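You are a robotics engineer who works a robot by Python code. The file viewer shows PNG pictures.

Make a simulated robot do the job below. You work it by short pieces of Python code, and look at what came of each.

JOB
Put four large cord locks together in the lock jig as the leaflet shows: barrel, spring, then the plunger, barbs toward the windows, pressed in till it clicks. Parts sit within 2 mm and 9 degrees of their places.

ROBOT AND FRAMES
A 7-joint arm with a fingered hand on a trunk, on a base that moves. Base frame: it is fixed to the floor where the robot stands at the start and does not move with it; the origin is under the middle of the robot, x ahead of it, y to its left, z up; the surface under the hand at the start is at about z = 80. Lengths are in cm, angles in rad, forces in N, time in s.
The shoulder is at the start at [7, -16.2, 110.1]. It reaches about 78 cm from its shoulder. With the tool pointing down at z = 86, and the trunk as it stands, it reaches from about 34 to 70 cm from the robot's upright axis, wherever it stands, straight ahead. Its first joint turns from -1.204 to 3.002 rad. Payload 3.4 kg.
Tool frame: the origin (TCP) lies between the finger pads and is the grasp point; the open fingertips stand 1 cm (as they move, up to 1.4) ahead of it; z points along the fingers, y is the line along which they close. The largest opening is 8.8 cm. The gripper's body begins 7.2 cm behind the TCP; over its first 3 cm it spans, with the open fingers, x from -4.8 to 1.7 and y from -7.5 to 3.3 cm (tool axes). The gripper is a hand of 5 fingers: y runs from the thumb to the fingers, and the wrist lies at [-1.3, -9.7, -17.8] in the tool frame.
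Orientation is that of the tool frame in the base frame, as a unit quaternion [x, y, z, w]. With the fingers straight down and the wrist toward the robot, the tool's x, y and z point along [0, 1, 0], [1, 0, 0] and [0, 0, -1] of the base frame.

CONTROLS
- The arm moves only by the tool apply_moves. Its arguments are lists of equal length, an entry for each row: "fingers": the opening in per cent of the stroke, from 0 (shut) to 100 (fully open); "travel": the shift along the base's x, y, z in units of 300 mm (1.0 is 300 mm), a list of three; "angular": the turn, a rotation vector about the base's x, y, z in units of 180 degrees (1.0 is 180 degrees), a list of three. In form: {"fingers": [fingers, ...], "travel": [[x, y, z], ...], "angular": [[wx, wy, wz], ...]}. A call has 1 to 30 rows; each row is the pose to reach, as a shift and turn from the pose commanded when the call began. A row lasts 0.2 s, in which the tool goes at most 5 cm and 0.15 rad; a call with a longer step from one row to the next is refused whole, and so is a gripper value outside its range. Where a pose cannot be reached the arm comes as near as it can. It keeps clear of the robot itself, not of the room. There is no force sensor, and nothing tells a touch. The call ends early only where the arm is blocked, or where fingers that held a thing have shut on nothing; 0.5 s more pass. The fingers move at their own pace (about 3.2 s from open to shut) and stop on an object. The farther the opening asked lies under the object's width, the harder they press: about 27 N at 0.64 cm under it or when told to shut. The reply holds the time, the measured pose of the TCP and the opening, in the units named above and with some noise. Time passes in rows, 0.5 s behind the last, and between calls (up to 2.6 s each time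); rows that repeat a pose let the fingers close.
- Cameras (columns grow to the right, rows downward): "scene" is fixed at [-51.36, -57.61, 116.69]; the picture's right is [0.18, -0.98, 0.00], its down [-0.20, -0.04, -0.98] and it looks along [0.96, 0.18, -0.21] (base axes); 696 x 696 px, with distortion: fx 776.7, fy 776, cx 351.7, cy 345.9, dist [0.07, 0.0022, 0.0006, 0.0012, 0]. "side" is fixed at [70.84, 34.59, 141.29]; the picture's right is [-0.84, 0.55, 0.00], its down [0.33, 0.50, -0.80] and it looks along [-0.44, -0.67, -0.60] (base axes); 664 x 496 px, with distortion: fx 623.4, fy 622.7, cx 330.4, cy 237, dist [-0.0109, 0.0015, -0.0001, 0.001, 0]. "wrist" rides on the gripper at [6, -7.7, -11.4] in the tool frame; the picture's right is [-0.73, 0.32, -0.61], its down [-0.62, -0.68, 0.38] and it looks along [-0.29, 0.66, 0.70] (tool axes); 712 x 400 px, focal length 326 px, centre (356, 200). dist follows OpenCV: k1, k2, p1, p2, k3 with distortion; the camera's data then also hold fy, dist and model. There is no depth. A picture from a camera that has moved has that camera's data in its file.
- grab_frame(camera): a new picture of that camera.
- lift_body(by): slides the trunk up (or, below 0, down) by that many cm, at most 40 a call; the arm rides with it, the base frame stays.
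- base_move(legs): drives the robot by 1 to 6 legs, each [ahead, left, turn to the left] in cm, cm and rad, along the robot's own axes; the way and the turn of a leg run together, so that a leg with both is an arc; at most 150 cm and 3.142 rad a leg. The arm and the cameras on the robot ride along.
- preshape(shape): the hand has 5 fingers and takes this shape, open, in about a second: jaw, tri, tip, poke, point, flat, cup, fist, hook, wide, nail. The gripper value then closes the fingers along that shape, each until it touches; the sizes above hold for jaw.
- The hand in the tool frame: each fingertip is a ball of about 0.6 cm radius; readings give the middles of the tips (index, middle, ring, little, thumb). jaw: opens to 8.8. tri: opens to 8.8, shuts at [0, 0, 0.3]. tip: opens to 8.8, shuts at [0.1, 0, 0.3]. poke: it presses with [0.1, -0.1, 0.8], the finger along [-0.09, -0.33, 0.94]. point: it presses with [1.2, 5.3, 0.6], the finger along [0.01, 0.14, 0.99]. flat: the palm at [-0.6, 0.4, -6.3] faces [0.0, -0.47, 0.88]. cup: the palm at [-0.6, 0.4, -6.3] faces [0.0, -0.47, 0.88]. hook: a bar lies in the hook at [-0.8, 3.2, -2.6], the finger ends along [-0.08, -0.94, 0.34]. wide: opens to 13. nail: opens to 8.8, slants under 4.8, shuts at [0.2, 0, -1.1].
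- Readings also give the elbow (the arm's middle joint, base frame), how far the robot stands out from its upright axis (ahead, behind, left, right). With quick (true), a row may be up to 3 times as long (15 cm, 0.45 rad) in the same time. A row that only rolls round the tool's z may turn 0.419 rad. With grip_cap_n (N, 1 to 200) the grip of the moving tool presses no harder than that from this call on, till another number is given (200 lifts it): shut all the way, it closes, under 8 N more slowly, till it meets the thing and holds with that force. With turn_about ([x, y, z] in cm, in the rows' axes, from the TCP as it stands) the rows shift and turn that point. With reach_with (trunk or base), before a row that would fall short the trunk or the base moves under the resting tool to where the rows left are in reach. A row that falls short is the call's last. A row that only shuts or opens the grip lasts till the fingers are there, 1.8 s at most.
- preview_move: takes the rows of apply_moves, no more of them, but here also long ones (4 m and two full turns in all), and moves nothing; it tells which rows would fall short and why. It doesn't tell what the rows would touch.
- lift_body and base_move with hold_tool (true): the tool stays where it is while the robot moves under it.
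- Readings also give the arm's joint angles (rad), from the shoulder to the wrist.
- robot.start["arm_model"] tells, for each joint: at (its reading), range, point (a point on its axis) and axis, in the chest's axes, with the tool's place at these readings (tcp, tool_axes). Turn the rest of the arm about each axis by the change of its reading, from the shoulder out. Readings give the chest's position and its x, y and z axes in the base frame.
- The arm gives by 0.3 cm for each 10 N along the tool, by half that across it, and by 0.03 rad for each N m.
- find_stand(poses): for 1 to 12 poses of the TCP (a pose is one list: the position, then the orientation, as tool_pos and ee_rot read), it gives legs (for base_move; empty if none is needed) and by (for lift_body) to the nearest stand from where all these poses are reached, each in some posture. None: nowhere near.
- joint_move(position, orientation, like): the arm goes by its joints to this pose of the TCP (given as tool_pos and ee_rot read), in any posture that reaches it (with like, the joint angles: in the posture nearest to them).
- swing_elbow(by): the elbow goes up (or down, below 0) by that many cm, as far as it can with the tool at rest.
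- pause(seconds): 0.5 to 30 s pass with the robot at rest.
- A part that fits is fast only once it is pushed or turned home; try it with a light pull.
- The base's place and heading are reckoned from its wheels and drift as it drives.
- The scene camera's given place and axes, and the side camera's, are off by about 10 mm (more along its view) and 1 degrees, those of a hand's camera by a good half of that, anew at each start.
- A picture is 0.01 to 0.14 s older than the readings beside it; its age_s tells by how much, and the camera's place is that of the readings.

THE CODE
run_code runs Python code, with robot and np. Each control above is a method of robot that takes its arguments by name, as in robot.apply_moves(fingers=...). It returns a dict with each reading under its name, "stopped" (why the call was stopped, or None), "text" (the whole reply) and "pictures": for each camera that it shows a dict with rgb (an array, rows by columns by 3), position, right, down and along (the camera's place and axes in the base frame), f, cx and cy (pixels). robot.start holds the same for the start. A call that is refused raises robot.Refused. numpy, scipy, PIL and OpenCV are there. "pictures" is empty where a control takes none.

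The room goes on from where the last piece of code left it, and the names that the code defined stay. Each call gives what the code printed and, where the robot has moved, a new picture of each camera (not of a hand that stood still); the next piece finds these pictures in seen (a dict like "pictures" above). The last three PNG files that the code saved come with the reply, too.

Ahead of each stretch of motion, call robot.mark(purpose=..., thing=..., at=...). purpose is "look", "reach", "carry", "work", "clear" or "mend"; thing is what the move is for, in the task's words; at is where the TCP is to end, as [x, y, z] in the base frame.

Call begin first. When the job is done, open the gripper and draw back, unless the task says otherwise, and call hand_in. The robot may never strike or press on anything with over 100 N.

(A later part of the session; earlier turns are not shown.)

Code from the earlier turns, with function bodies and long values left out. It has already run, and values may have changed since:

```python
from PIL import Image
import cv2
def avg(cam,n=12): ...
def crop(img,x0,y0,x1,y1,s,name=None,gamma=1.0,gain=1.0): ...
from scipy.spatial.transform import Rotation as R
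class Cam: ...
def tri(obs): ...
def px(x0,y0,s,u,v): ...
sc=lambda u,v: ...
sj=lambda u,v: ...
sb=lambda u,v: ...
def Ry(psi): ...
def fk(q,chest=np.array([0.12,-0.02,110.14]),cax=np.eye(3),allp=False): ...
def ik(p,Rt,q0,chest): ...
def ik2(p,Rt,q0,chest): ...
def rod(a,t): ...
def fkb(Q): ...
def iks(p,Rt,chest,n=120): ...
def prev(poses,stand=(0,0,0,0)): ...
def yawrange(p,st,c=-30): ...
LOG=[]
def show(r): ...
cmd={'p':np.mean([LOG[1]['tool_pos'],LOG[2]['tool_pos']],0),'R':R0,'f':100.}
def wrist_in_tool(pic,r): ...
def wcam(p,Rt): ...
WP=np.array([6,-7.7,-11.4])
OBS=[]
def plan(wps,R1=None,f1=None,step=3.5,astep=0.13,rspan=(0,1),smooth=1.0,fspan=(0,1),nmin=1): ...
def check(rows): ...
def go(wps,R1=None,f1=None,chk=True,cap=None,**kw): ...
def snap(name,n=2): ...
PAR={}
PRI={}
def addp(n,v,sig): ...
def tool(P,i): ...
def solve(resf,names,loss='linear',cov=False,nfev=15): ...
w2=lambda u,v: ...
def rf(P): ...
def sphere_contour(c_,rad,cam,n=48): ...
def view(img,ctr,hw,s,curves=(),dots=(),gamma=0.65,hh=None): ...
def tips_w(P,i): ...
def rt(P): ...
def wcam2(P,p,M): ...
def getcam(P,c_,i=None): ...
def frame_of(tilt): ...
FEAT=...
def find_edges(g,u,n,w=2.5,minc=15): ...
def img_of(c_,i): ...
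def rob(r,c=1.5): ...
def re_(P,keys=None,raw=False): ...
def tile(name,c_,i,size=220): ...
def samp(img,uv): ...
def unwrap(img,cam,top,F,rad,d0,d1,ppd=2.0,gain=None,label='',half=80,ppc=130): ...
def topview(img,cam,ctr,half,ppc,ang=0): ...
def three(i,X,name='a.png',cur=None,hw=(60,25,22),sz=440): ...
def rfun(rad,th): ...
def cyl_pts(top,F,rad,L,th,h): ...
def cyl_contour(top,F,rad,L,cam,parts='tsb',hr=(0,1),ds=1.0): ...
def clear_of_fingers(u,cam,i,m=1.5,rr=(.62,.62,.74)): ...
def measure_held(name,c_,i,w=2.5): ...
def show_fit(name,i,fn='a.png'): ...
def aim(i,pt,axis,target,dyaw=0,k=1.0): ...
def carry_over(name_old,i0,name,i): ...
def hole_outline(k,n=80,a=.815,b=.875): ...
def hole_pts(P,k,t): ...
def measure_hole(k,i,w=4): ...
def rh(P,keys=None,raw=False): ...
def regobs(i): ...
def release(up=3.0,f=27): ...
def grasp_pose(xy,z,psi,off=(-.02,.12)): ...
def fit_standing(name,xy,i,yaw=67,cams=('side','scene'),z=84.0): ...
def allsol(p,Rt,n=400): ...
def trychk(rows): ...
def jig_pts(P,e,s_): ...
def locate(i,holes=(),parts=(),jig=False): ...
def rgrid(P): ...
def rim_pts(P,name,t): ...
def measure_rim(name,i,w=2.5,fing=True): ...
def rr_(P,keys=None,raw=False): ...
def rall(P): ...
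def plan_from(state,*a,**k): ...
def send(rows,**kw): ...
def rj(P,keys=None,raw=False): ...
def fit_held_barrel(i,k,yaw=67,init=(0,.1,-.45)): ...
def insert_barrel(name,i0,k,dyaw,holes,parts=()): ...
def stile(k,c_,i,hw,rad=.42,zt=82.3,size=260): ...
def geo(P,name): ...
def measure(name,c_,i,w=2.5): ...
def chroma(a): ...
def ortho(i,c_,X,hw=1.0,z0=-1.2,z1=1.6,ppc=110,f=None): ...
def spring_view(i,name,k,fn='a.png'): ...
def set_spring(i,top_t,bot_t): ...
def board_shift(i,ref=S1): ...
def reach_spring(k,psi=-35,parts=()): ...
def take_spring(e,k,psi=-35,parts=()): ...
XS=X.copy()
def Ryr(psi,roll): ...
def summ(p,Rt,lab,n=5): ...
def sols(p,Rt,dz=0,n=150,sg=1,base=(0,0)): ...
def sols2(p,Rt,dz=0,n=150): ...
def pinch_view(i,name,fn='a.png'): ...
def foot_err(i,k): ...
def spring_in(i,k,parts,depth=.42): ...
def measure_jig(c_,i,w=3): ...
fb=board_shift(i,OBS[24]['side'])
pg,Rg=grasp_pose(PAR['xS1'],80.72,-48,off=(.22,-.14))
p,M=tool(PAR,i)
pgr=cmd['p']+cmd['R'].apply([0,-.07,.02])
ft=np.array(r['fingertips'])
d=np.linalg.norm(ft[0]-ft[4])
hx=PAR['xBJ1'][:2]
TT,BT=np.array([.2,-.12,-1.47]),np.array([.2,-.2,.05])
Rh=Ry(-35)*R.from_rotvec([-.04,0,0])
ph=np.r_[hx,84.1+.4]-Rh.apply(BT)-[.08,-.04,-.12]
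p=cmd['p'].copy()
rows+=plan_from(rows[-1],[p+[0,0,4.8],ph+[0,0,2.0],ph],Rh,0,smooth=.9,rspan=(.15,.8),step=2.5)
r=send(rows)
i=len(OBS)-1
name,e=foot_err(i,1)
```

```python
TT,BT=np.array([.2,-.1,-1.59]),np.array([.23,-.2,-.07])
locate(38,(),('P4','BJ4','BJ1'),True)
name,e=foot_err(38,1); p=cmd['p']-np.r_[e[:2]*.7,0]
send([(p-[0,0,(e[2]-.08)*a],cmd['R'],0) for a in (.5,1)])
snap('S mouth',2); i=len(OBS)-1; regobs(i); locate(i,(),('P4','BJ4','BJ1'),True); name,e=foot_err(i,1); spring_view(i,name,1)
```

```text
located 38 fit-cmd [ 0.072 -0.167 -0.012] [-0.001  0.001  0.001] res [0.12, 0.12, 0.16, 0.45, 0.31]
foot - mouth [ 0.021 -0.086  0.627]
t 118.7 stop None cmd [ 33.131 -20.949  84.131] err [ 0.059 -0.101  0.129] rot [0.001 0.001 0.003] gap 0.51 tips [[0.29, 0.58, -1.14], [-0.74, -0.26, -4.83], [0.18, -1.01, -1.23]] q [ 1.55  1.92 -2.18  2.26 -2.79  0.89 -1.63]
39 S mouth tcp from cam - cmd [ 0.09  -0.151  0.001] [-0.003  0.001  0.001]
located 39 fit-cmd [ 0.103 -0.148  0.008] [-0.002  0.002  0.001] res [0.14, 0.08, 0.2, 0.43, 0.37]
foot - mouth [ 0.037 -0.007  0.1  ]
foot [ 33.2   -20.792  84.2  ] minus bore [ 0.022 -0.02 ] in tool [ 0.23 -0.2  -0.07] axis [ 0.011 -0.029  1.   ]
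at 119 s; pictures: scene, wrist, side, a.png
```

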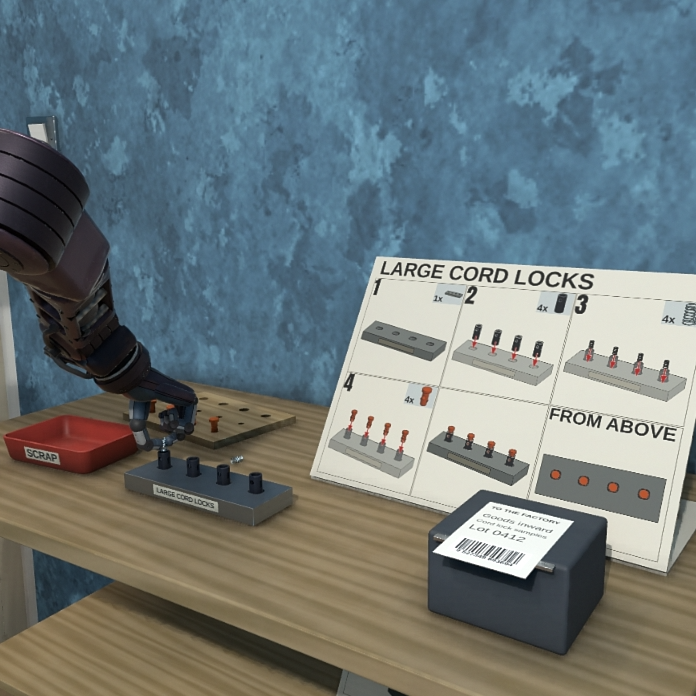

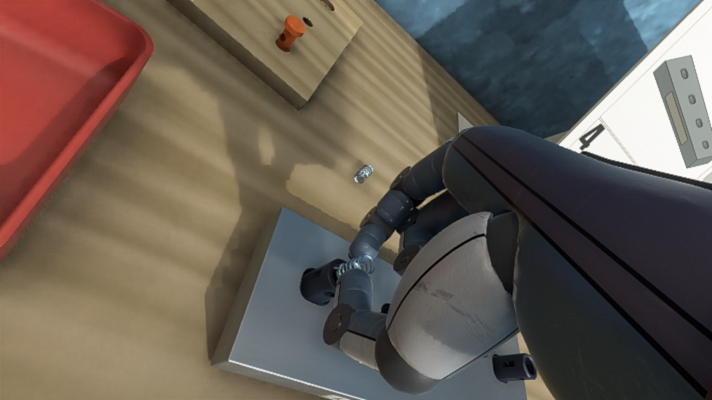

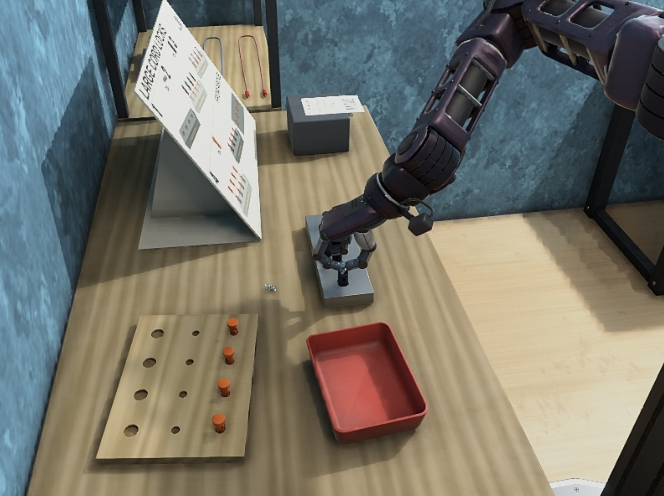

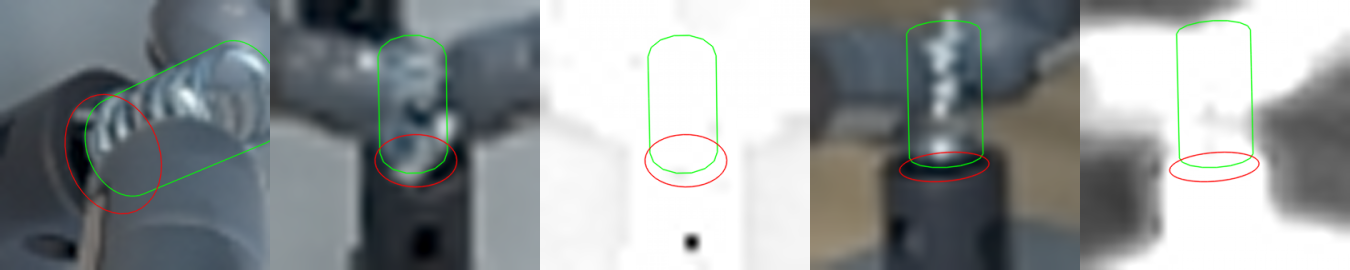

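```python
p=cmd['p']+[-.02,0,0]
r=send([(p-[0,0,d],cmd['R'],0) for d in (.25,.52)])
snap('S in',2); i=len(OBS)-1; regobs(i); locate(i,(),('P4','BJ4'),True); name,e=foot_err(i,1); pinch_view(i,name)
```

```text
t 119.4 stop None cmd [ 33.111 -20.949  83.611] err [ 0.029 -0.111  0.099] rot [0.001 0.001 0.003] gap 0.51 tips [[0.29, 0.58, -1.14], [-0.74, -0.26, -4.83], [0.18, -1.01, -1.23]] q [ 1.55  1.91 -2.21  2.25 -2.82  0.88 -1.61]
40 S in tcp from cam - cmd [-0.133 -0.144  0.068] [-0.002 -0.001  0.002]
located 40 fit-cmd [ 0.039 -0.151  0.003] [-0.     0.     0.003] res [0.16, 0.07, 0.09, 0.15]
foot - mouth [-0.048 -0.01  -0.424]
at 119 s; pictures: scene, wrist, side, a.png
```

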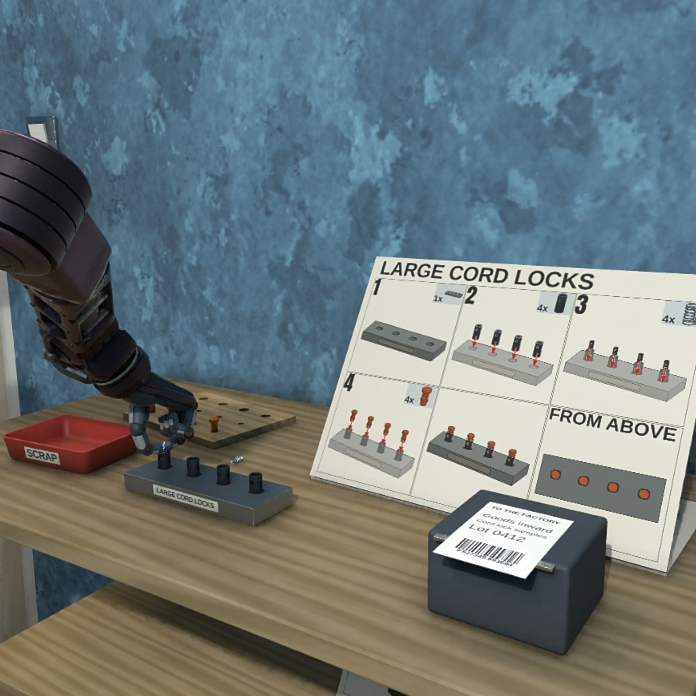

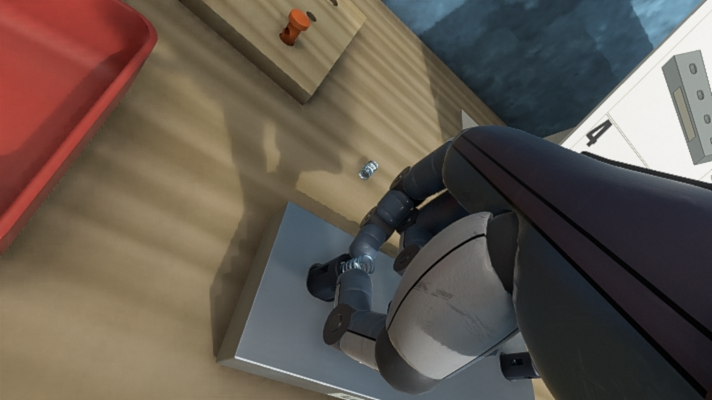

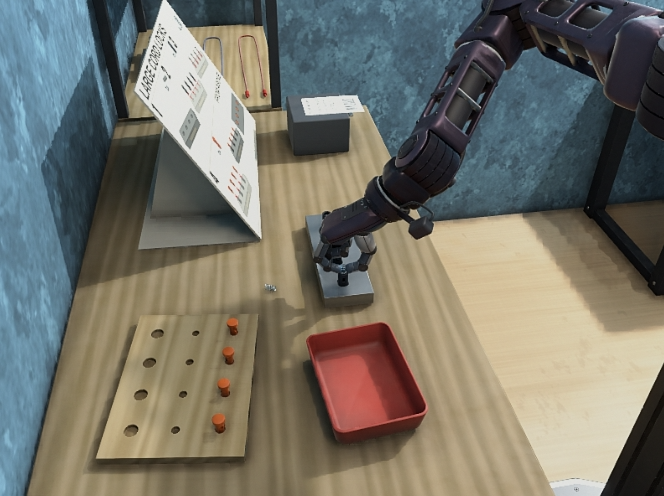

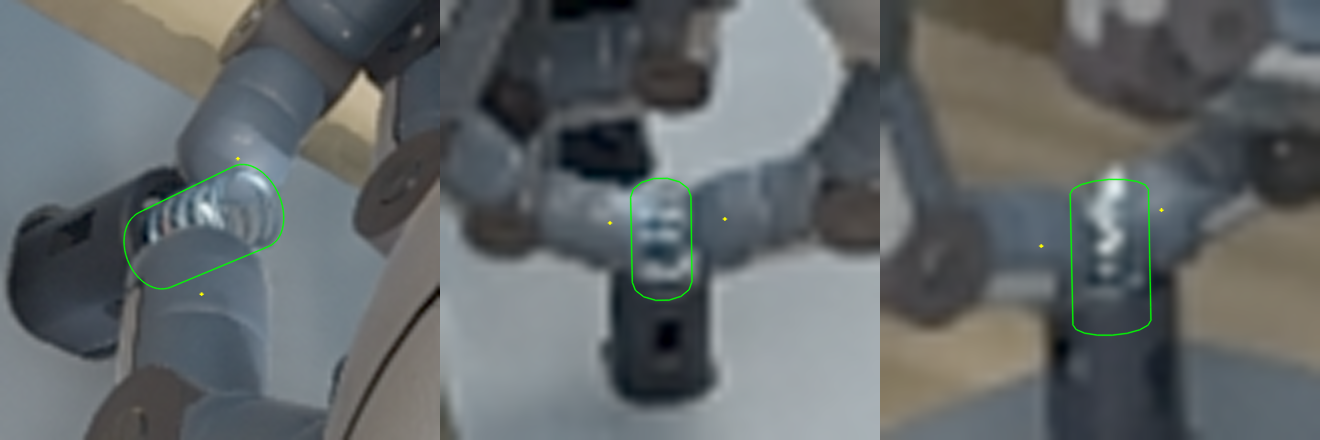

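```python
r=send(release(2.5,21))
o=snap('S released',2); i=len(OBS)-1; regobs(i); locate(i,(),('P4','BJ4','BJ1'),True)
a0=three(i,PAR['xBJ1'][:3],None,hw=(44,20,20),sz=260)
addp('xL',[*XS,np.radians(-48)],[.2,.2,.1,.2])
def lying(P):
    x=P['xL']; ax=np.array([np.cos(x[3]),np.sin(x[3]),0]); F=np.c_[np.cross([0,0,1.],ax),[0,0,1.],ax]
    return x[:3]+ax*P['dimS'][2]/2,F,P['dimS'][0],P['dimS'][2]
tt=np.linspace(0,2*np.pi,72,endpoint=False)
def hull_px(g,cam): 
    u=cam.proj(np.vstack([cyl_pts(*g,tt,tt*0+h) for h in (0,1)])); return u,cv2.convexHull(u.astype(np.float32))[:,0].astype(float)
def hull_edges(g,cam,img,w,feat='blue',minc=12):
    u,hp=hull_px(g,cam); hp=np.vstack([hp,hp[:1]]); d=np.r_[0,np.cumsum(np.linalg.norm(np.diff(hp,axis=0),axis=1))]; s_=np.arange(0,d[-1]-.1,1.)
    f=lambda s:np.stack([np.interp(s,d,hp[:,k]) for k in (0,1)],1); q=f(s_); tg=f(s_+.05)-q
    n=np.stack([tg[:,1],-tg[:,0]],1); n/=np.linalg.norm(n,axis=1)[:,None]; n*=np.sign(np.sum(n*(q-u.mean(0)),1))[:,None]
    off,con=find_edges(FEAT[feat](img),q,n,w,minc); ok=np.isfinite(off); return (q+n*off[:,None])[ok]
def hull_dist(g,cam,q):
    u,_=hull_px(g,cam); D=np.stack([np.cos(tt),np.sin(tt)],1); e=u[:72].mean(0)-u[72:].mean(0); e=np.array([e[1],-e[0]])/np.linalg.norm(e); D=np.vstack([D,e,-e])
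    return (q@D.T-(u@D.T).max(0)).max(1)
VV=[('wrist',j) for j in (26,31,34,38,41)]+[('side',41),('scene',41)]
for it in range(3):
    Qs=[hull_edges(lying(PAR),getcam(PAR,*v),img_of(*v),2.5) for v in VV]; cams=[getcam(PAR,*v) for v in VV]
    sd=solve(lambda P:np.concatenate([rob(hull_dist(lying(P),c_,q)/.4)*.6 for c_,q in zip(cams,Qs) if len(q)]),['xL'],nfev=10)
print(PAR['xL'],np.degrees(PAR['xL'][3]),sd)
T=[cv2.resize(view(img_of(*v),getcam(PAR,*v).proj(PAR['xL'][:3]),20,7,[hull_px(lying(PAR),getcam(PAR,*v))[1]]),(260,260)) for v in (VV[0],VV[4])]
Image.fromarray(np.hstack([a0]+T)).save('a.png')
XS=PAR['xL'][:3]; psiL=np.degrees(PAR['xL'][3])+90
def prevR(poses):
    tr=[list(map(float,(np.array(p)-cmd['p'])/30)) for p,_ in poses]; an=[list(map(float,(Rt*cmd['R'].inv()).as_rotvec()/np.pi)) for _,Rt in poses]
    return robot.preview_move(fingers=[21]*len(tr),travel=tr,angular=an)['text'].split('\nfingertips')[0][:150]
h3=np.r_[PAR['xh3'],84.5]
for ro in (-15,-25,-35):
    print(ro,prevR([(cmd['p']+[0,0,3],cmd['R']),(XS+[0,0,6],Ryr(psiL,ro)),(XS-[0,0,.7],Ryr(psiL,ro)),(XS+[0,0,8],Ryr(psiL,ro)),([35,-28,89],Ryr(-20,15)),(h3+[0,0,3],Ryr(-80,50)),(h3,Ryr(-80,50))]))
```

```text
t 120.8 stop None cmd [ 33.111 -20.949  83.611] err [ 0.029 -0.121  0.099] rot [ 0.002 -0.001  0.   ] gap 1.95 tips [[0.13, 1.54, -1.18], [-0.69, -0.32, -4.0], [0.09, -1.56, -1.1]] q [ 1.55  1.91 -2.21  2.25 -2.82  0.88 -1.61]
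41 S released tcp from cam - cmd [-0.144 -0.147  0.067] [-0.002 -0.001  0.002]
located 41 fit-cmd [ 0.043 -0.15  -0.024] [-0.    -0.001  0.002] res [0.18, 0.08, 0.1, 0.15, 0.02]
[ 41.453 -27.2    80.347  -0.83 ] -47.58123326139192 {'xL': array([0.012, 0.012, 0.015, 0.009])}
-15 every row is in reach
-25 every row is in reach
-35 every row is in reach
at 121 s; pictures: scene, wrist, side, a.png
```

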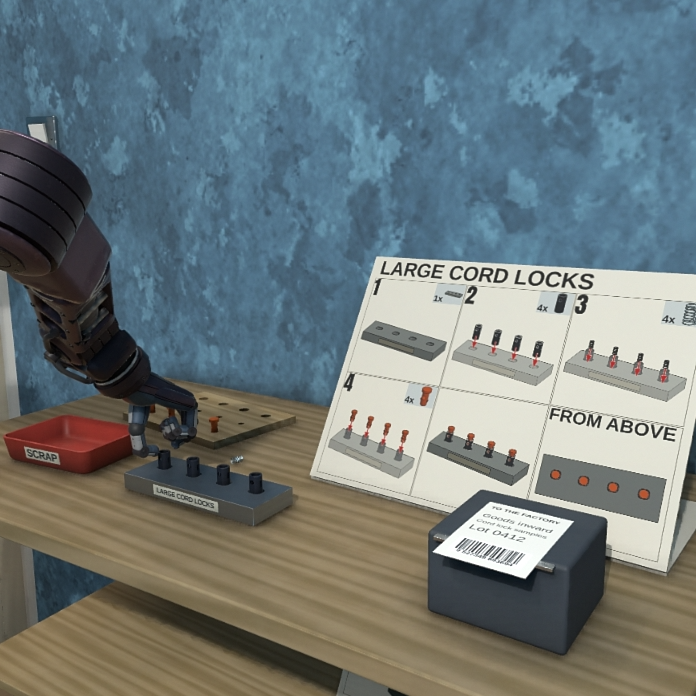

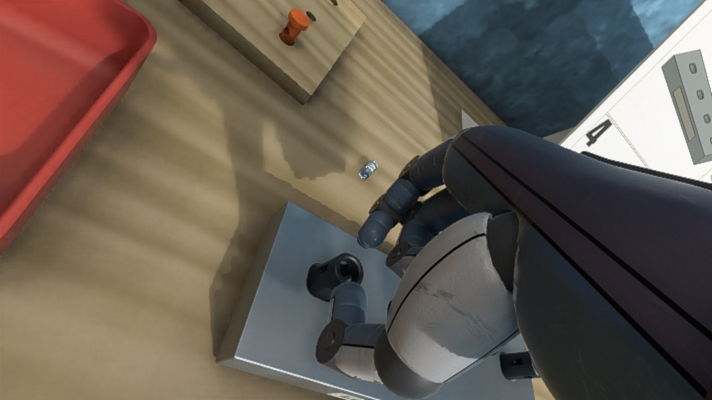

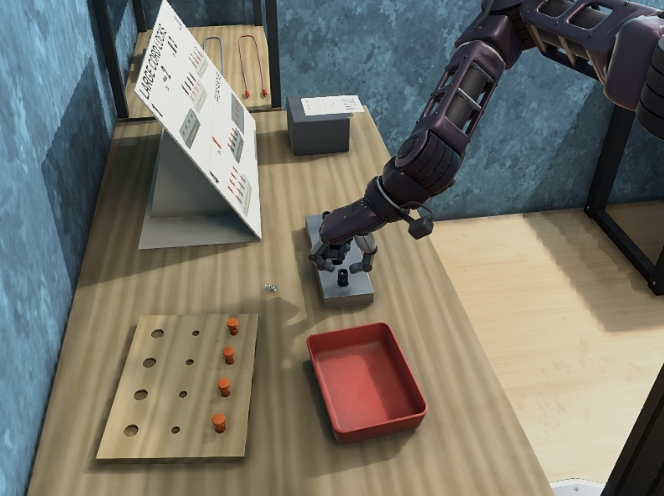

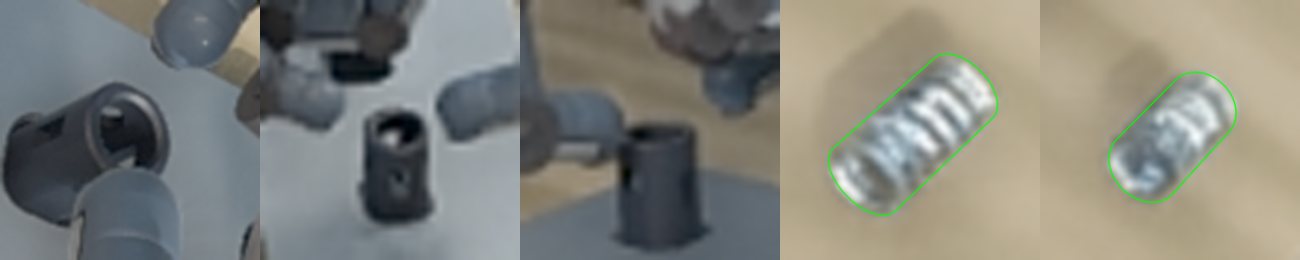

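```python
PC=np.array([.22,-.14,-1.12])
Rp=Ryr(psiL,-25); axL=Ry(psiL).apply([1,0,0]); table=XS[2]-.41
pp=np.r_[XS[:2],table+.72]+axL*.33-Rp.apply(PC); print('table',table,pp,'cam',pp+Rp.apply(WP),'wrist',pp+Rp.apply([-1.3,-9.7,-17.8]))
for p_,R_ in ((pp,Rp),(pp+[0,0,6],Rp)):
    Q,E=allsol(p_,R_,1500); m=(Q[:,4]+Q[:,6]<-3.3); Q=Q[m];E=E[m]; print(len(Q))
    for j in np.linspace(0,len(Q)-1,9).astype(int): print('  ',Q[j].round(2),E[j].round(0))
T=[]
for c_,j,hw in (('scene',4,30),('side',0,45),('side',8,30),('side',11,36)):
    cam=getcam(PAR,c_,j); p,M=tool(PAR,j); c=p+M@WP
    T.append(cv2.resize(view(img_of(c_,j),cam.proj(c),hw,5,[cam.proj(sphere_contour(c,2,cam))],[cam.proj(c)]),(280,280)))
Image.fromarray(np.hstack(T)).save('a.png')
```

```text
table 79.93708542484167 [ 41.788 -27.358  79.735] cam [ 29.185 -24.981  87.531] wrist [ 30.347 -29.218  96.417]
35
   [-0.38  1.64 -0.5   1.53 -2.86 -0.24 -2.61] [ 14. -24. 116.]
   [-0.38  1.65 -0.49  1.53 -2.86 -0.24 -2.61] [ 14. -24. 116.]
   [-0.38  1.65 -0.49  1.53 -2.86 -0.24 -2.61] [ 14. -24. 116.]
   [-0.38  1.65 -0.49  1.53 -2.86 -0.24 -2.61] [ 14. -24. 116.]
   [-0.39  1.65 -0.49  1.53 -2.86 -0.24 -2.61] [ 14. -24. 116.]
   [-0.47  1.66 -0.43  1.53 -2.77 -0.24 -2.69] [ 14. -24. 116.]
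   [-0.51  1.67 -0.4   1.53 -2.73 -0.25 -2.72] [ 14. -24. 116.]
   [-0.64  1.71 -0.32  1.53 -2.52 -0.27 -2.89] [ 15. -24. 117.]
   [-0.7   1.74 -0.3   1.53 -2.38 -0.3  -3.  ] [ 16. -24. 118.]
106
   [-0.03  1.81 -0.82  1.66 -2.86 -0.25 -2.51] [ 13. -24. 121.]
   [-0.03  1.81 -0.82  1.66 -2.86 -0.25 -2.51] [ 13. -24. 121.]
   [-0.03  1.81 -0.82  1.66 -2.86 -0.25 -2.51] [ 13. -24. 121.]
   [-0.03  1.81 -0.82  1.66 -2.86 -0.25 -2.51] [ 13. -24. 121.]
   [-0.03  1.81 -0.82  1.66 -2.86 -0.25 -2.51] [ 13. -24. 121.]
   [-0.11  1.83 -0.77  1.66 -2.72 -0.26 -2.63] [ 14. -24. 122.]
   [ 2.97  1.29  2.4   1.66 -2.61 -0.28 -2.73] [ 14. -24. 122.]
   [-0.25  1.87 -0.7   1.66 -2.47 -0.3  -2.84] [ 15. -24. 123.]
   [ 2.77  1.22  2.49  1.66 -2.26 -0.35 -3.  ] [ 16. -23. 124.]
at 121 s; pictures: a.png
```

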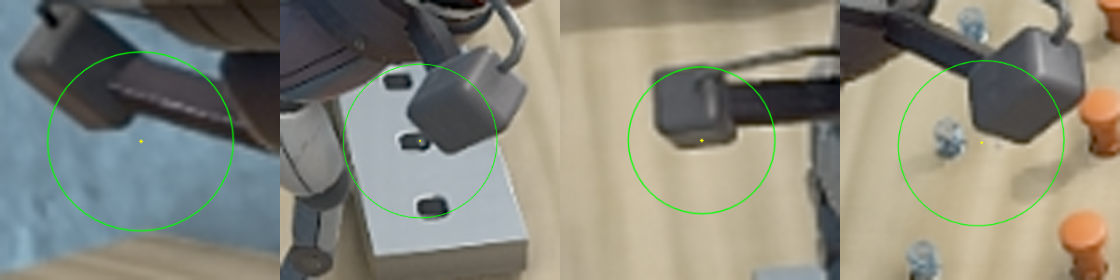

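```python
CO=np.array([.07,-.08,-.02])
Rp=Ryr(psiL,-30); pp=np.r_[XS[:2],table+.72]+axL*.35-Rp.apply(PC)-CO
robot.mark(purpose='mend',thing='spring',at=[float(a) for a in pp])
rows=plan([cmd['p']+[0,0,3],pp+[0,0,6.5],pp+[0,0,1.6]],Rp,21,smooth=1.0,rspan=(.1,.75)); print(len(rows))
print(trychk(rows+[(pp,Rp,21),(pp-[0,0,.3],Rp,21)])); check(rows+[(pp,Rp,21)])
r=send(rows); print(r['elbow'],r['chest position'])
snap('L hover',3); i=len(OBS)-1; regobs(i)
def locate_L(i,parts=()):
    for it in range(3):
        q=hull_edges(lying(PAR),getcam(PAR,'wrist',i),img_of('wrist',i),4 if it==0 else 2); q=q[clear_of_fingers(q,getcam(PAR,'wrist',i),i,1.5,(.6,-9,.7))]
        for n in parts: measure(n,'wrist',i,4 if it==0 else 2)
        ek=[(n,'wrist',i) for n in parts]
        solve(lambda P:np.r_[rob(hull_dist(lying(P),getcam(P,'wrist',i),q)/.4)*.6,re_(P,ek) if ek else []],[f'o{i}'],nfev=8)
    p,M=tool(PAR,i); e=p+M@PC-PAR['xL'][:3]; print('fit-cmd',p-OBS[i]['cmd']['p'],'pinch - spring (along, across, up)',e@axL,e@Ry(psiL).apply([0,1,0]),e[2]); return e
def lview(i,g=None,fn='a.png'):
    T=[]; g=g or lying(PAR)
    for c_,hw,s_ in (('wrist',55,4),('side',22,10),('scene',22,10)):
        cam=getcam(PAR,c_,i); tp=tips_w(PAR,i)[[0,2]]
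        T.append(view(OBS[i][c_]['rgb'],cam.proj(tp.mean(0)),hw,s_,[hull_px(g,cam)[1]],cam.proj(tp)))
    Image.fromarray(np.hstack(T)).save(fn)
e=locate_L(i); lview(i)
```

```text
16
ok
t 125.0 stop None cmd [ 41.757 -27.321  81.417] err [ 0.033 -0.079 -0.107] rot [ 0.    -0.     0.001] gap 1.95 tips [[0.13, 1.54, -1.18], [-0.69, -0.34, -3.83], [0.09, -1.56, -1.1]] q [ 0.26  1.66 -1.11  1.63 -2.59 -0.15 -2.96]
[11.85, -24.52, 116.61] [3.76, 22.44, 116.13]
42 L hover tcp from cam - cmd [ 0.06  -0.298 -0.083] [-0.003 -0.001  0.001]
Traceback (most recent call last):
  File "code77", line 22, in <module>
    e=locate_L(i); lview(i)
  File "code77", line 11, in locate_L
    q=hull_edges(lying(PAR),getcam(PAR,'wrist',i),img_of('wrist',i),4 if it==0 else 2); q=q[clear_of_fingers(q,getcam(PAR,'wrist',i),i,1.5,(.6,-9,.7))]
                                                                                            ~~~~~~~~~~~~~~~~^^^^^^^^^^^^^^^^^^^^^^^^^^^^^^^^^^^^^^^^^^
  File "code25", line 32, in clear_of_fingers
    p,M=tool(PAR,i); tp=np.array(OBS[i]['r']['fingertips'])[[0,1,4]]; ok=np.ones(len(u),bool); d=cam.ray(u)
                                                                                                 ~~~~~~~^^^
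  File "code4", line 19, in ray
    uv=np.asarray(uv,float); n=cv2.undistortPoints(uv.reshape(-1,1,2),s.K,s.d).reshape(-1,2)
                               ~~~~~~~~~~~~~~~~~~~^^^^^^^^^^^^^^^^^^^^^^^^^^^^
cv2.error: OpenCV(4.12.0) /io/opencv/modules/calib3d/src/undistort.dispatch.cpp:347: error: (-215:Assertion failed) CV_IS_MAT(_src) && CV_IS_MAT(_dst) && (_src->rows == 1 || _src->cols == 1) && (_dst->rows == 1 || _dst->cols == 1) && _src->cols + _src->rows - 1 == _dst->rows + _dst->cols - 1 && (CV_MAT_TYPE(_src->type) == CV_32FC2 || CV_MAT_TYPE(_src->type) == CV_64FC2) && (CV_MAT_TYPE(_dst->type) == CV_32FC2 || CV_MAT_TYPE(_dst->type) == CV_64FC2) in function 'cvUndistortPointsInternal'
at 125 s; pictures: scene, wrist, side
```

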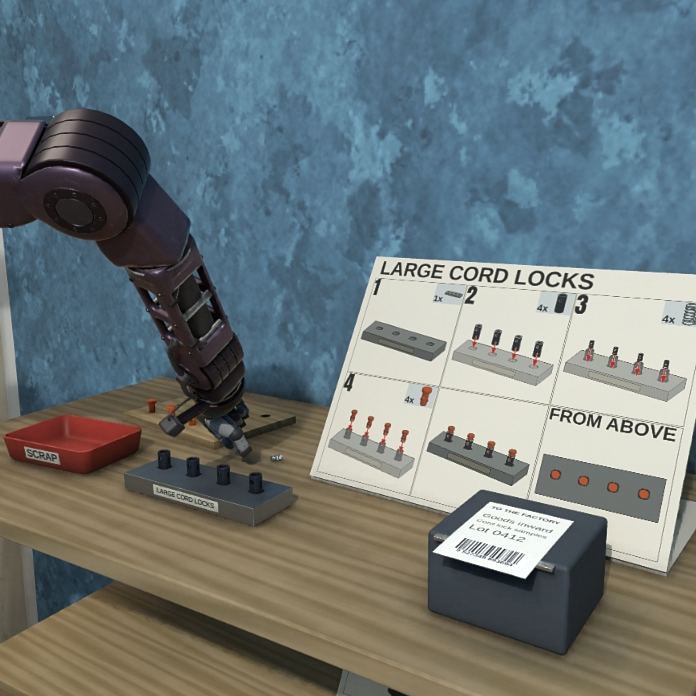

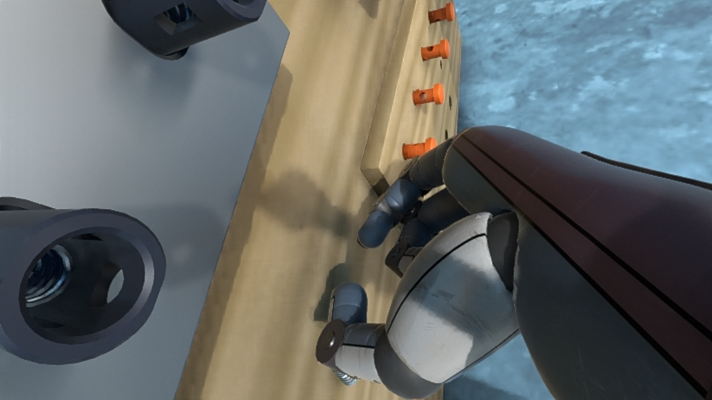

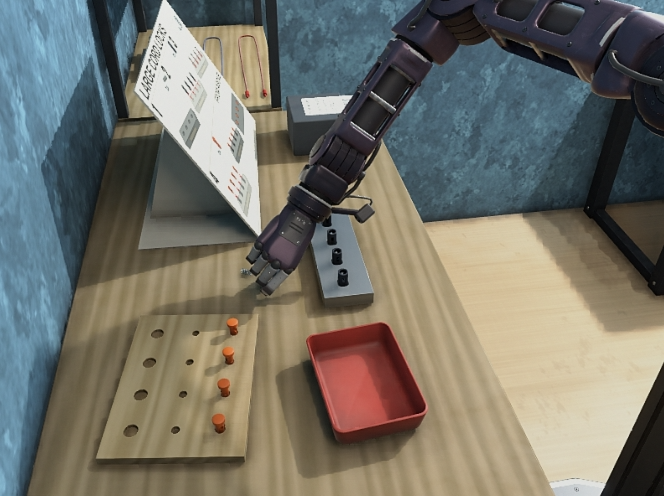

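```python
i=42; locate(i,(),('P1','P2','P3'),True)
o2=avg('side',3); print('still?',np.abs(o2['rgb'][260:285,232:256]-OBS[42]['side']['rgb'][260:285,232:256]).max())
X,res=tri([(getcam(PAR,'side'),np.array([244.5,272.])),(getcam(PAR,'scene'),np.array([277.,458.]))]); print(X,res)
fb=board_shift(i,OBS[41]['side'])
a=three(i,X,None,hw=(30,14,12),sz=330); Image.fromarray(a).save('a.png')
lview(i,None,'b.png')
print(LOG[-1]['text'])
for p_,R_,f in rows: print((p_+R_.apply(PC)).round(1),end=' ')
```

```text
located 42 fit-cmd [ 0.003 -0.127 -0.159] [-0.002 -0.     0.   ] res [0.45, 0.18, 0.17, 0.08]
still? 2.3333359
[ 42.929 -32.356  80.253] [array([-0., -0.]), array([-0.,  0.])]
board 0.5273376323621919 turn -0.3951667 shift at S1,S4 [ 0.02  -0.056] [-0.068 -0.001]
t: 125.0
tool_pos: [41.79, -27.4, 81.31]
ee_rot: [0.389, 0.884, -0.104, 0.237]
finger_gap: 1.95
shape: nail
fingertips: [[0.13, 1.54, -1.18], [-0.69, -0.34, -3.83], [-2.09, -0.62, -4.77], [-3.16, -0.64, -5.2], [0.09, -1.56, -1.1]]
joint angles: [0.264, 1.665, -1.108, 1.632, -2.587, -0.154, -2.962]
elbow: [11.85, -24.52, 116.61]
joints allow a turn about the tool's z of: [0.0, 0.0]
trunk travel left (down, up): [-64.8, 29.2]
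robot x, y, heading: [3.94, 22.8, -0.005]
stands out: [41.0, 26.1, 26.1, 56.0]
chest position: [3.76, 22.44, 116.13]
chest axes: [[1.0, -0.0004, 0.0001], [0.0004, 1.0, 0.0027], [-0.0001, -0.0027, 1.0]]
[ 33.1 -20.7  85.6] [ 33.2 -20.7  86.9] [ 33.5 -20.9  87.4] [ 34.1 -21.4  87.6] [ 34.9 -22.   87.6] [ 35.7 -22.5  87.5] [ 36.5 -23.1  87.5] [ 37.3 -23.7  87.4] [ 38.1 -24.4  87.4] [ 38.8 -25.   87.3] [ 39.6 -25.6  87.3] [ 40.3 -26.2  87.2] [ 40.9 -26.6  86.8] [ 41.1 -26.9  84.8] [ 41.1 -26.9  83.2] [ 41.1 -26.9  82.3]
at 125 s; pictures: a.png, b.png
```

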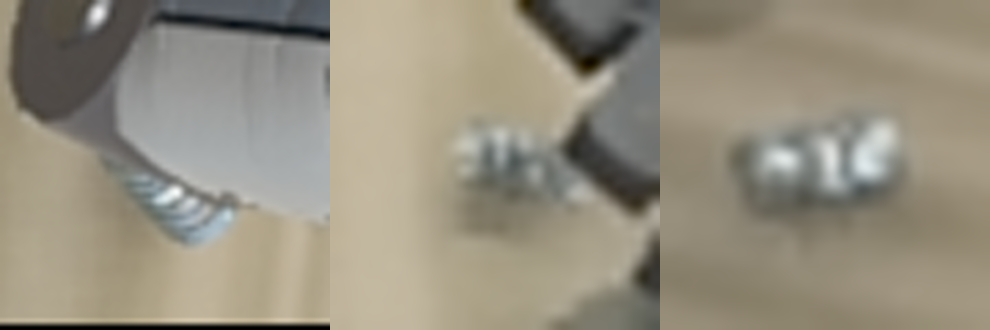

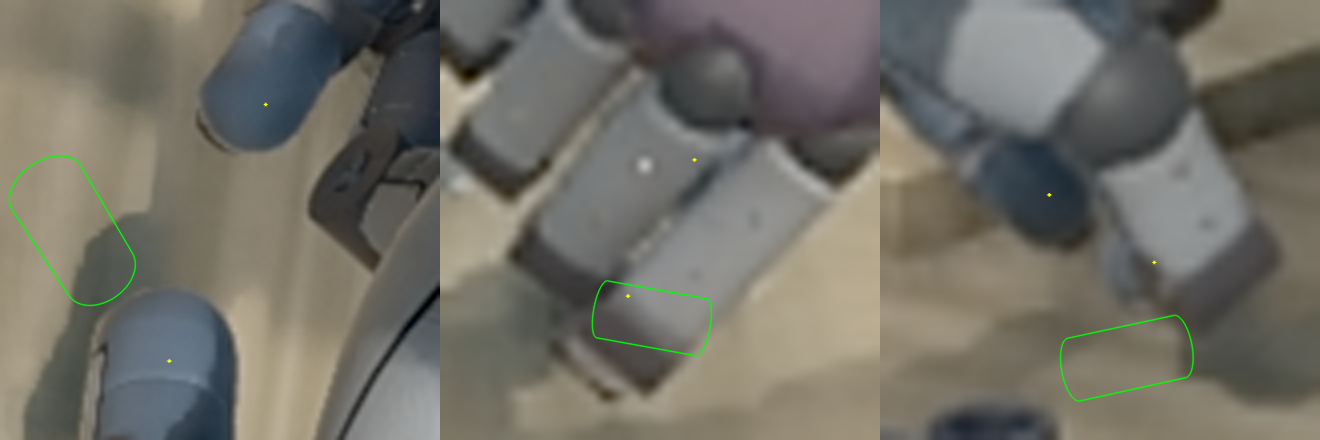

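```python
T=[view(img_of('scene',j),(237,460),9,7,gamma=.8) for j in (26,27,28,30,31,35,36,38,41)]
T2=[view(img_of('side',j),(270,287),9,7,gamma=.8) for j in (26,31,32,34,35,38,39,40,41)]
Image.fromarray(np.vstack([np.hstack(T),np.hstack(T2)])).save('a.png')
addp('xL',[42.8,-32.3,80.35,np.radians(-58)],[.3,.3,.03,.3])
VV=[('side',42),('scene',42),('wrist',42)]
for it in range(3):
    cams=[getcam(PAR,*v) for v in VV]; Qs=[hull_edges(lying(PAR),c_,img_of(*v),2.5 if v[0]!='wrist' else 4,minc=10) for c_,v in zip(cams,VV)]
    Qs[0]=Qs[0][Qs[0][:,0]<249.5]; Qs[2]=Qs[2][Qs[2][:,1]>371+(Qs[2][:,0]-334)*.35]
    sd=solve(lambda P:np.concatenate([rob(hull_dist(lying(P),c_,q)/.4)*.6 for c_,q in zip(cams,Qs) if len(q)]),['xL'],nfev=10)
print(PAR['xL'],np.degrees(PAR['xL'][3]),sd)
Image.fromarray(np.hstack([cv2.resize(view(img_of(*v),c_.proj(PAR['xL'][:3]),hw,10,[hull_px(lying(PAR),c_)[1]],q),(300,300)) for v,c_,q,hw in zip(VV,cams,Qs,(12,12,24))])).save('b.png')
for k in (1,2,3,4): fit_standing(f'BT{k}',PAR[f'xh{k}'],42,cams=('scene',) if k==4 else ('side','scene')); print('   was',PAR[f'xBJ{k}'])
cs_,cc_=getcam(PAR,'side'),getcam(PAR,'scene')
LF0=tri([(cc_,np.array([310,476.])),(cs_,np.array([261,238.]))])[0]; LF1=tri([(cc_,np.array([375,256.])),(cs_,np.array([134,90.]))])[0]; LF2=cs_.atz(np.array([138,250.]),80); LF3=cc_.atz(np.array([667,572.]),LF0[2]); print(LF0,LF1,LF2,LF3)
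```

```text
[ 42.74  -32.141  80.413  -0.793] -45.41212354524054 {'xL': array([0.037, 0.036, 0.018, 0.06 ])}
BT1 [ 33.194 -20.771  84.108  -0.     -0.01 ] [0.027 0.022 0.018 0.023 0.02 ]
   was [ 33.178 -20.772  84.113   0.004  -0.013]
BT2 [ 31.301 -25.174  84.091   0.01   -0.009] [0.027 0.022 0.019 0.023 0.019]
   was [ 31.258 -25.172  84.098   0.008  -0.012]
BT3 [ 29.373 -29.56   84.084   0.012  -0.017] [0.029 0.021 0.019 0.024 0.019]
   was [ 29.323 -29.586  84.11   -0.003  -0.027]
BT4 [ 27.416 -33.976  84.108   0.002  -0.01 ] [0.095 0.033 0.045 0.028 0.019]
   was [ 27.433 -34.007  84.104  -0.002  -0.016]
[ 37.022 -38.187  80.414] [ 50.646 -44.464 106.503] [ 54.444 -46.449  80.   ] [ 18.919 -75.992  80.414]
at 125 s; pictures: a.png, b.png
```

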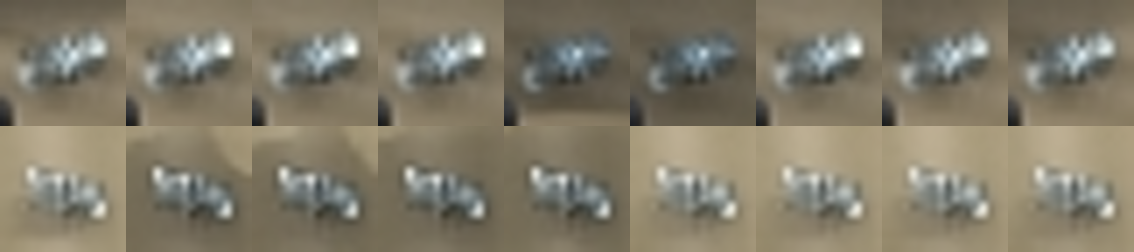

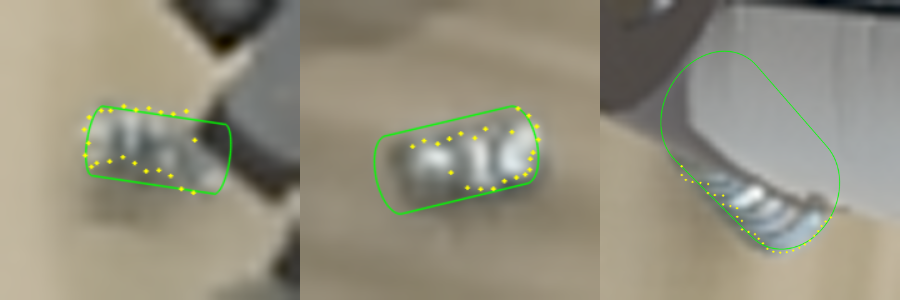

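```python
addp('xL',[42.8,-32.25,80.35,np.radians(-56)],[.2,.2,.03,.3])
def setL():
    global XS,psiL,axL,Rp,pp
    XS=PAR['xL'][:3]; psiL=np.degrees(PAR['xL'][3])+90; axL=Ry(psiL).apply([1,0,0]); Rp=Ryr(psiL,-30); pp=np.r_[XS[:2],table+.72]+axL*.35-Rp.apply(PC)-CO
CO=np.array([.03,-.12,-.1]); setL()
robot.mark(purpose='mend',thing='spring',at=[float(a) for a in pp])
rows=plan([cmd['p']+[0,-.6,.6],pp+[0,0,2.0]],Rp,21,smooth=.4,step=.8); print(len(rows)); check(rows+[(pp,Rp,21),(pp-[0,0,.3],Rp,21)])
r=send(rows)
snap('L hover',3); i=len(OBS)-1; regobs(i); locate(i,(),('P2','P3','P4'),True)
def fit_L(i,use=('wrist',)):
    VV=[(c_,i) for c_ in use]
    for it in range(4):
        cams=[getcam(PAR,*v) for v in VV]; Qs=[hull_edges(lying(PAR),c_,img_of(*v),(5 if it==0 else 2.5) if v[0]=='wrist' else 2,minc=12) for c_,v in zip(cams,VV)]
        Qs=[q[clear_of_fingers(q,c_,i,1.5,(.6,-9,.7))] if len(q) else q for q,c_ in zip(Qs,cams)]
        sd=solve(lambda P:np.concatenate([rob(hull_dist(lying(P),c_,q)/.4)*.6 for c_,q in zip(cams,Qs) if len(q)]),['xL'],nfev=10)
    print(PAR['xL'],np.degrees(PAR['xL'][3]),sd)
fit_L(i); lview(i)
```

```text
7
Traceback (most recent call last):
  File "code80", line 8, in <module>
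    rows=plan([cmd['p']+[0,-.6,.6],pp+[0,0,2.0]],Rp,21,smooth=.4,step=.8); print(len(rows)); check(rows+[(pp,Rp,21),(pp-[0,0,.3],Rp,21)])
                                                                                             ~~~~~^^^^^^^^^^^^^^^^^^^^^^^^^^^^^^^^^^^^^^^
  File "code13", line 34, in check
    if 'every row' not in t: raise RuntimeError(t)
                             ^^^^^^^^^^^^^^^^^^^^^
RuntimeError: would fall short: row 8 (row 8: joint 5 at its end (1 is at the shoulder); short by 0.5 cm and 0.0 rad; another posture of the arm reaches the last pose; with reach_with the robot looks for a place from which the rows are in reach)
at 125 s; pictures: scene, wrist, side
```

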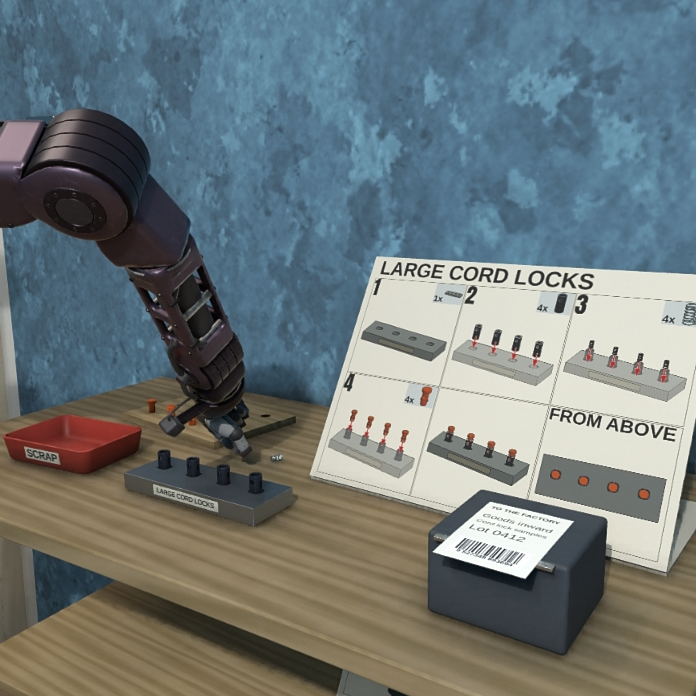

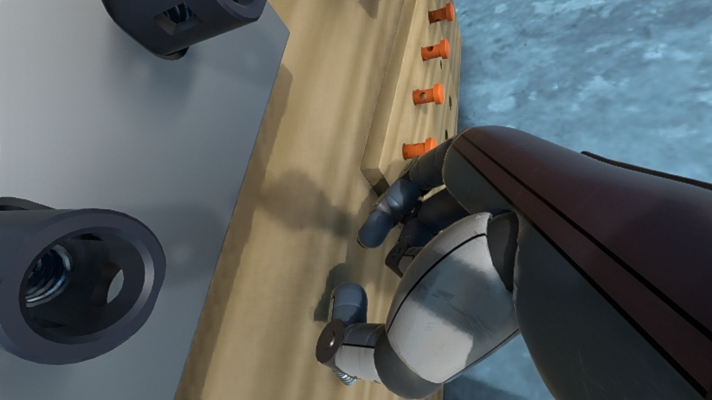

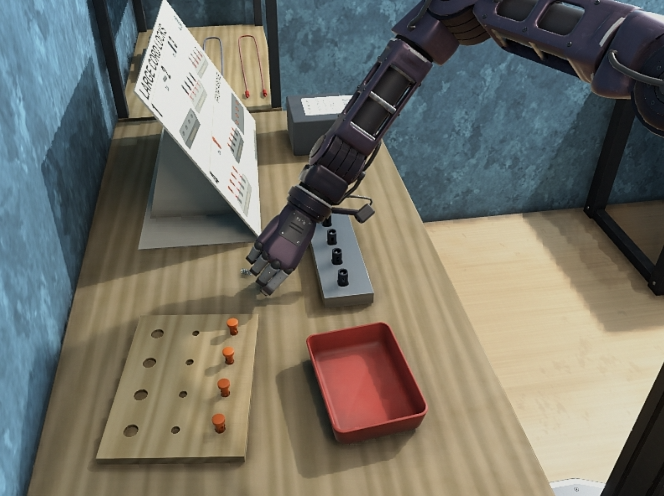

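```python
for ro in (-25,-30,-35):
  for ps in (28,34,42):
    R_=Ryr(ps,ro); p_=np.r_[XS[:2],table+.72]+axL*.35-R_.apply(PC)-CO
    Q,E=allsol(p_,R_,1500); m=(Q[:,4]+Q[:,6]<-3.3)&(Q[:,0]<2.5); Q=Q[m]; o_=np.argsort(Q[:,0])
    rows=plan([cmd['p']+[0,-.6,.6],p_+[0,0,2.0]],R_,21,smooth=.4,step=.8)
    print(ro,ps,len(Q),*([Q[o_[0]].round(2),Q[o_[-1]].round(2)] if len(Q) else []),trychk(rows+[(p_+[0,0,d],R_,21) for d in np.arange(1.7,-.3,-.3)])[:90])
```

```text
-25 28 84 [-0.92  1.75 -0.08  1.41 -2.15 -0.23 -3.  ] [ 1.6   0.61  2.37  1.41 -1.   -1.2  -3.  ] ok
-25 34 61 [-1.04  1.66  0.16  1.35 -2.86 -0.27 -2.48] [ 1.54  0.6   2.33  1.35 -1.02 -1.29 -3.  ] ok
-25 42 29 [-1.15  1.72  0.19  1.26 -2.76 -0.45 -2.62] [ 1.47  0.6   2.28  1.26 -1.04 -1.4  -3.  ] ok
-30 28 147 [-1.15  1.56  0.37  1.47 -2.86 -0.04 -2.56] [ 1.78  1.58 -2.57  1.47 -2.75 -0.04 -2.66] ok
-30 34 10 [-0.96  1.59  0.13  1.41 -2.8  -0.17 -2.66] [-0.88  1.63  0.01  1.41 -2.53 -0.2  -2.89] ok
-30 42 27 [-1.15  1.64  0.27  1.32 -2.78 -0.35 -2.73] [-1.04  1.74  0.    1.32 -2.38 -0.42 -3.  ] ok
-35 28 53 [-0.85  1.46  0.16  1.52 -2.86  0.06 -2.71] [-0.83  1.45  0.15  1.52 -2.59  0.06 -3.  ] would fall short: row 10, 11, 12, 13, 14 (row 10: joint 3, 5 at its end (1 is at the shoul
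-35 34 24 [-0.91  1.52  0.15  1.46 -2.58 -0.09 -3.  ] [-0.87  1.5   0.13  1.46 -2.86 -0.08 -2.75] would fall short: row 13, 14 (row 13: joint 3, 7 at its end (1 is at the shoulder); short 
-35 42 115 [-1.15  1.59  0.29  1.38 -2.59 -0.29 -3.  ] [ 1.72  1.56 -2.57  1.38 -2.65 -0.28 -2.96] ok
at 125 s; pictures: scene, wrist, side
```

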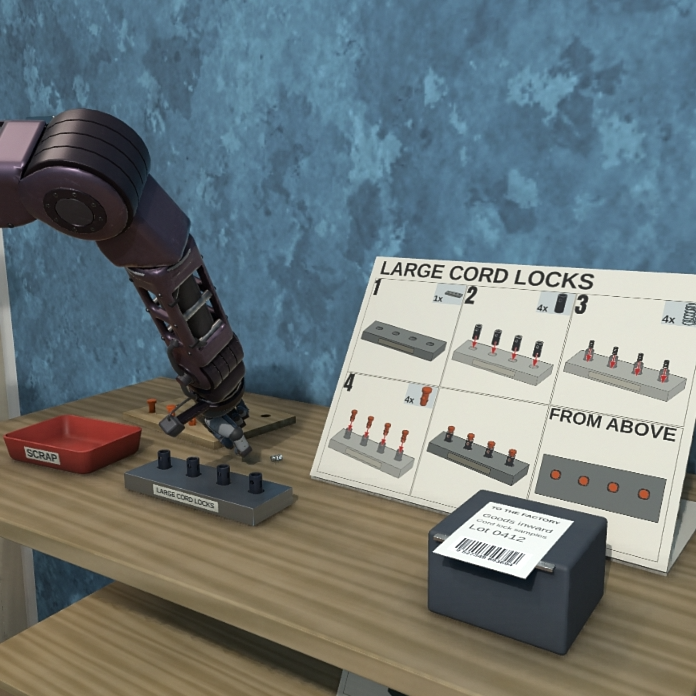

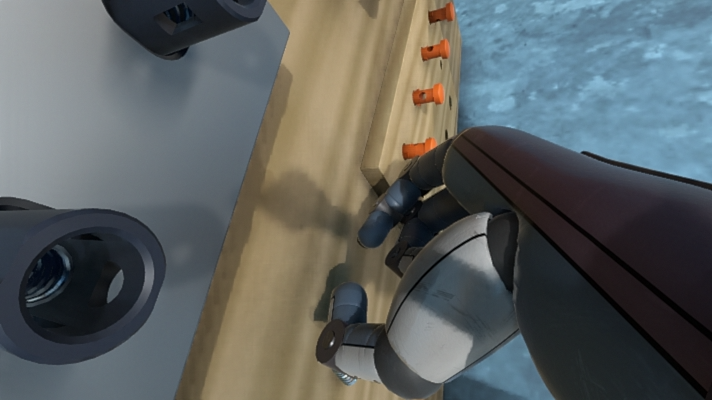

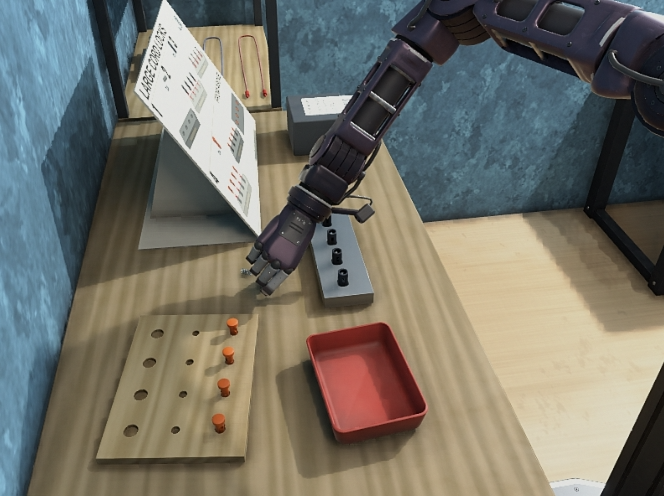

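```python
ROLL=-27
def setL():
    global XS,psiL,axL,Rp,pp
    XS=PAR['xL'][:3]; psiL=np.degrees(PAR['xL'][3])+90; axL=Ry(psiL).apply([1,0,0]); Rp=Ryr(psiL,ROLL); pp=np.r_[XS[:2],table+.72]+axL*.35-Rp.apply(PC)-CO
setL()
for d in (8,10):
    Q,E=allsol(pp+[0,0,d],Rp,1500); m=(Q[:,4]+Q[:,6]<-4.5)&(Q[:,0]<2.5); Q=Q[m]; o_=np.argsort(Q[:,0]); print(d,Q[o_[0]].round(2),Q[o_[-1]].round(2))
rows=plan([cmd['p']+[0,0,6],pp+[0,0,10.2]],Rp,21,smooth=1.2,step=.9,rspan=(.3,1)); print(len(rows)); check(rows+[(pp+[0,0,d],Rp,21) for d in (9.5,9,8.5,8,7.7)])
r=send(rows)
r=robot.lift_body(by=-8); cmd['p']=cmd['p']-[0,0,8]; r['cmd']=dict(cmd); LOG.append(r); show(r); print(cmd['p'])
snap('L hover',3); i=len(OBS)-1; regobs(i); PRI[f'o{i}'][1][:3]=.12; locate(i,(),('P2','P3','P4'),True)
def fit_L(i,use=('wrist',)):
    VV=[(c_,i) for c_ in use]
    for it in range(4):
        cams=[getcam(PAR,*v) for v in VV]; Qs=[hull_edges(lying(PAR),c_,img_of(*v),(5 if it==0 else 2.5) if v[0]=='wrist' else 2,minc=12) for c_,v in zip(cams,VV)]
        Qs=[q[clear_of_fingers(q,c_,i,1.5,(.6,-9,.7))] if len(q) else q for q,c_ in zip(Qs,cams)]
        sd=solve(lambda P:np.concatenate([rob(hull_dist(lying(P),c_,q)/.4)*.6 for c_,q in zip(cams,Qs) if len(q)]),['xL'],nfev=10)
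    print(PAR['xL'],np.degrees(PAR['xL'][3]),sd)
fit_L(i); lview(i)
```

```text
8 [-0.5   2.01 -0.62  1.54 -2.05 -0.42 -3.  ] [-0.1   1.83 -0.74  1.54 -2.86 -0.25 -2.39]
10 [-0.5   2.09 -0.68  1.56 -1.98 -0.48 -3.  ] [-0.07  1.89 -0.76  1.56 -2.86 -0.26 -2.35]
13
t 128.0 stop None cmd [ 43.084 -32.346  90.059] err [ 0.086  0.116 -0.089] rot [-0.    -0.002  0.003] gap 1.95 tips [[0.13, 1.54, -1.18], [-0.69, -0.34, -3.83], [0.09, -1.56, -1.1]] q [-0.16  1.93 -0.73  1.58 -2.62 -0.27 -2.56]
{'stopped': None, 't': 129.5, 'tool_pos': [43.22, -32.2, 82.08], 'ee_rot': [0.455, 0.859, -0.109, 0.207], 'finger_gap': 1.95, 'fingertips': [[0.13, 1.54, -1.18], [-0.69, -0.34, -3.83], [-2.09, -0.62, -4.77], [-3.16, -0.64, -5.2], [0.09, -1.56, -1.1]], 'joint angles': [-0.154, 1.932, -0.731, 1.585, -2.623, -0.267, -2.553], 'elbow': [14.31, -23.0, 117.01], 'robot x, y, heading': [3.94, 22.8, -0.005], 'chest position': [3.86, 22.36, 108.22]}
[ 43.084 -32.346  82.059]
43 L hover tcp from cam - cmd [0.083 0.052 0.068] [-0.005 -0.004  0.002]
located 43 fit-cmd [-0.077  0.121  0.022] [-0.002 -0.003  0.003] res [0.32]
[ 42.764 -32.243  80.323  -0.937] -53.670837676381 {'xL': array([0.04 , 0.02 , 0.029, 0.014])}
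at 130 s; pictures: scene, wrist, side, a.png
```

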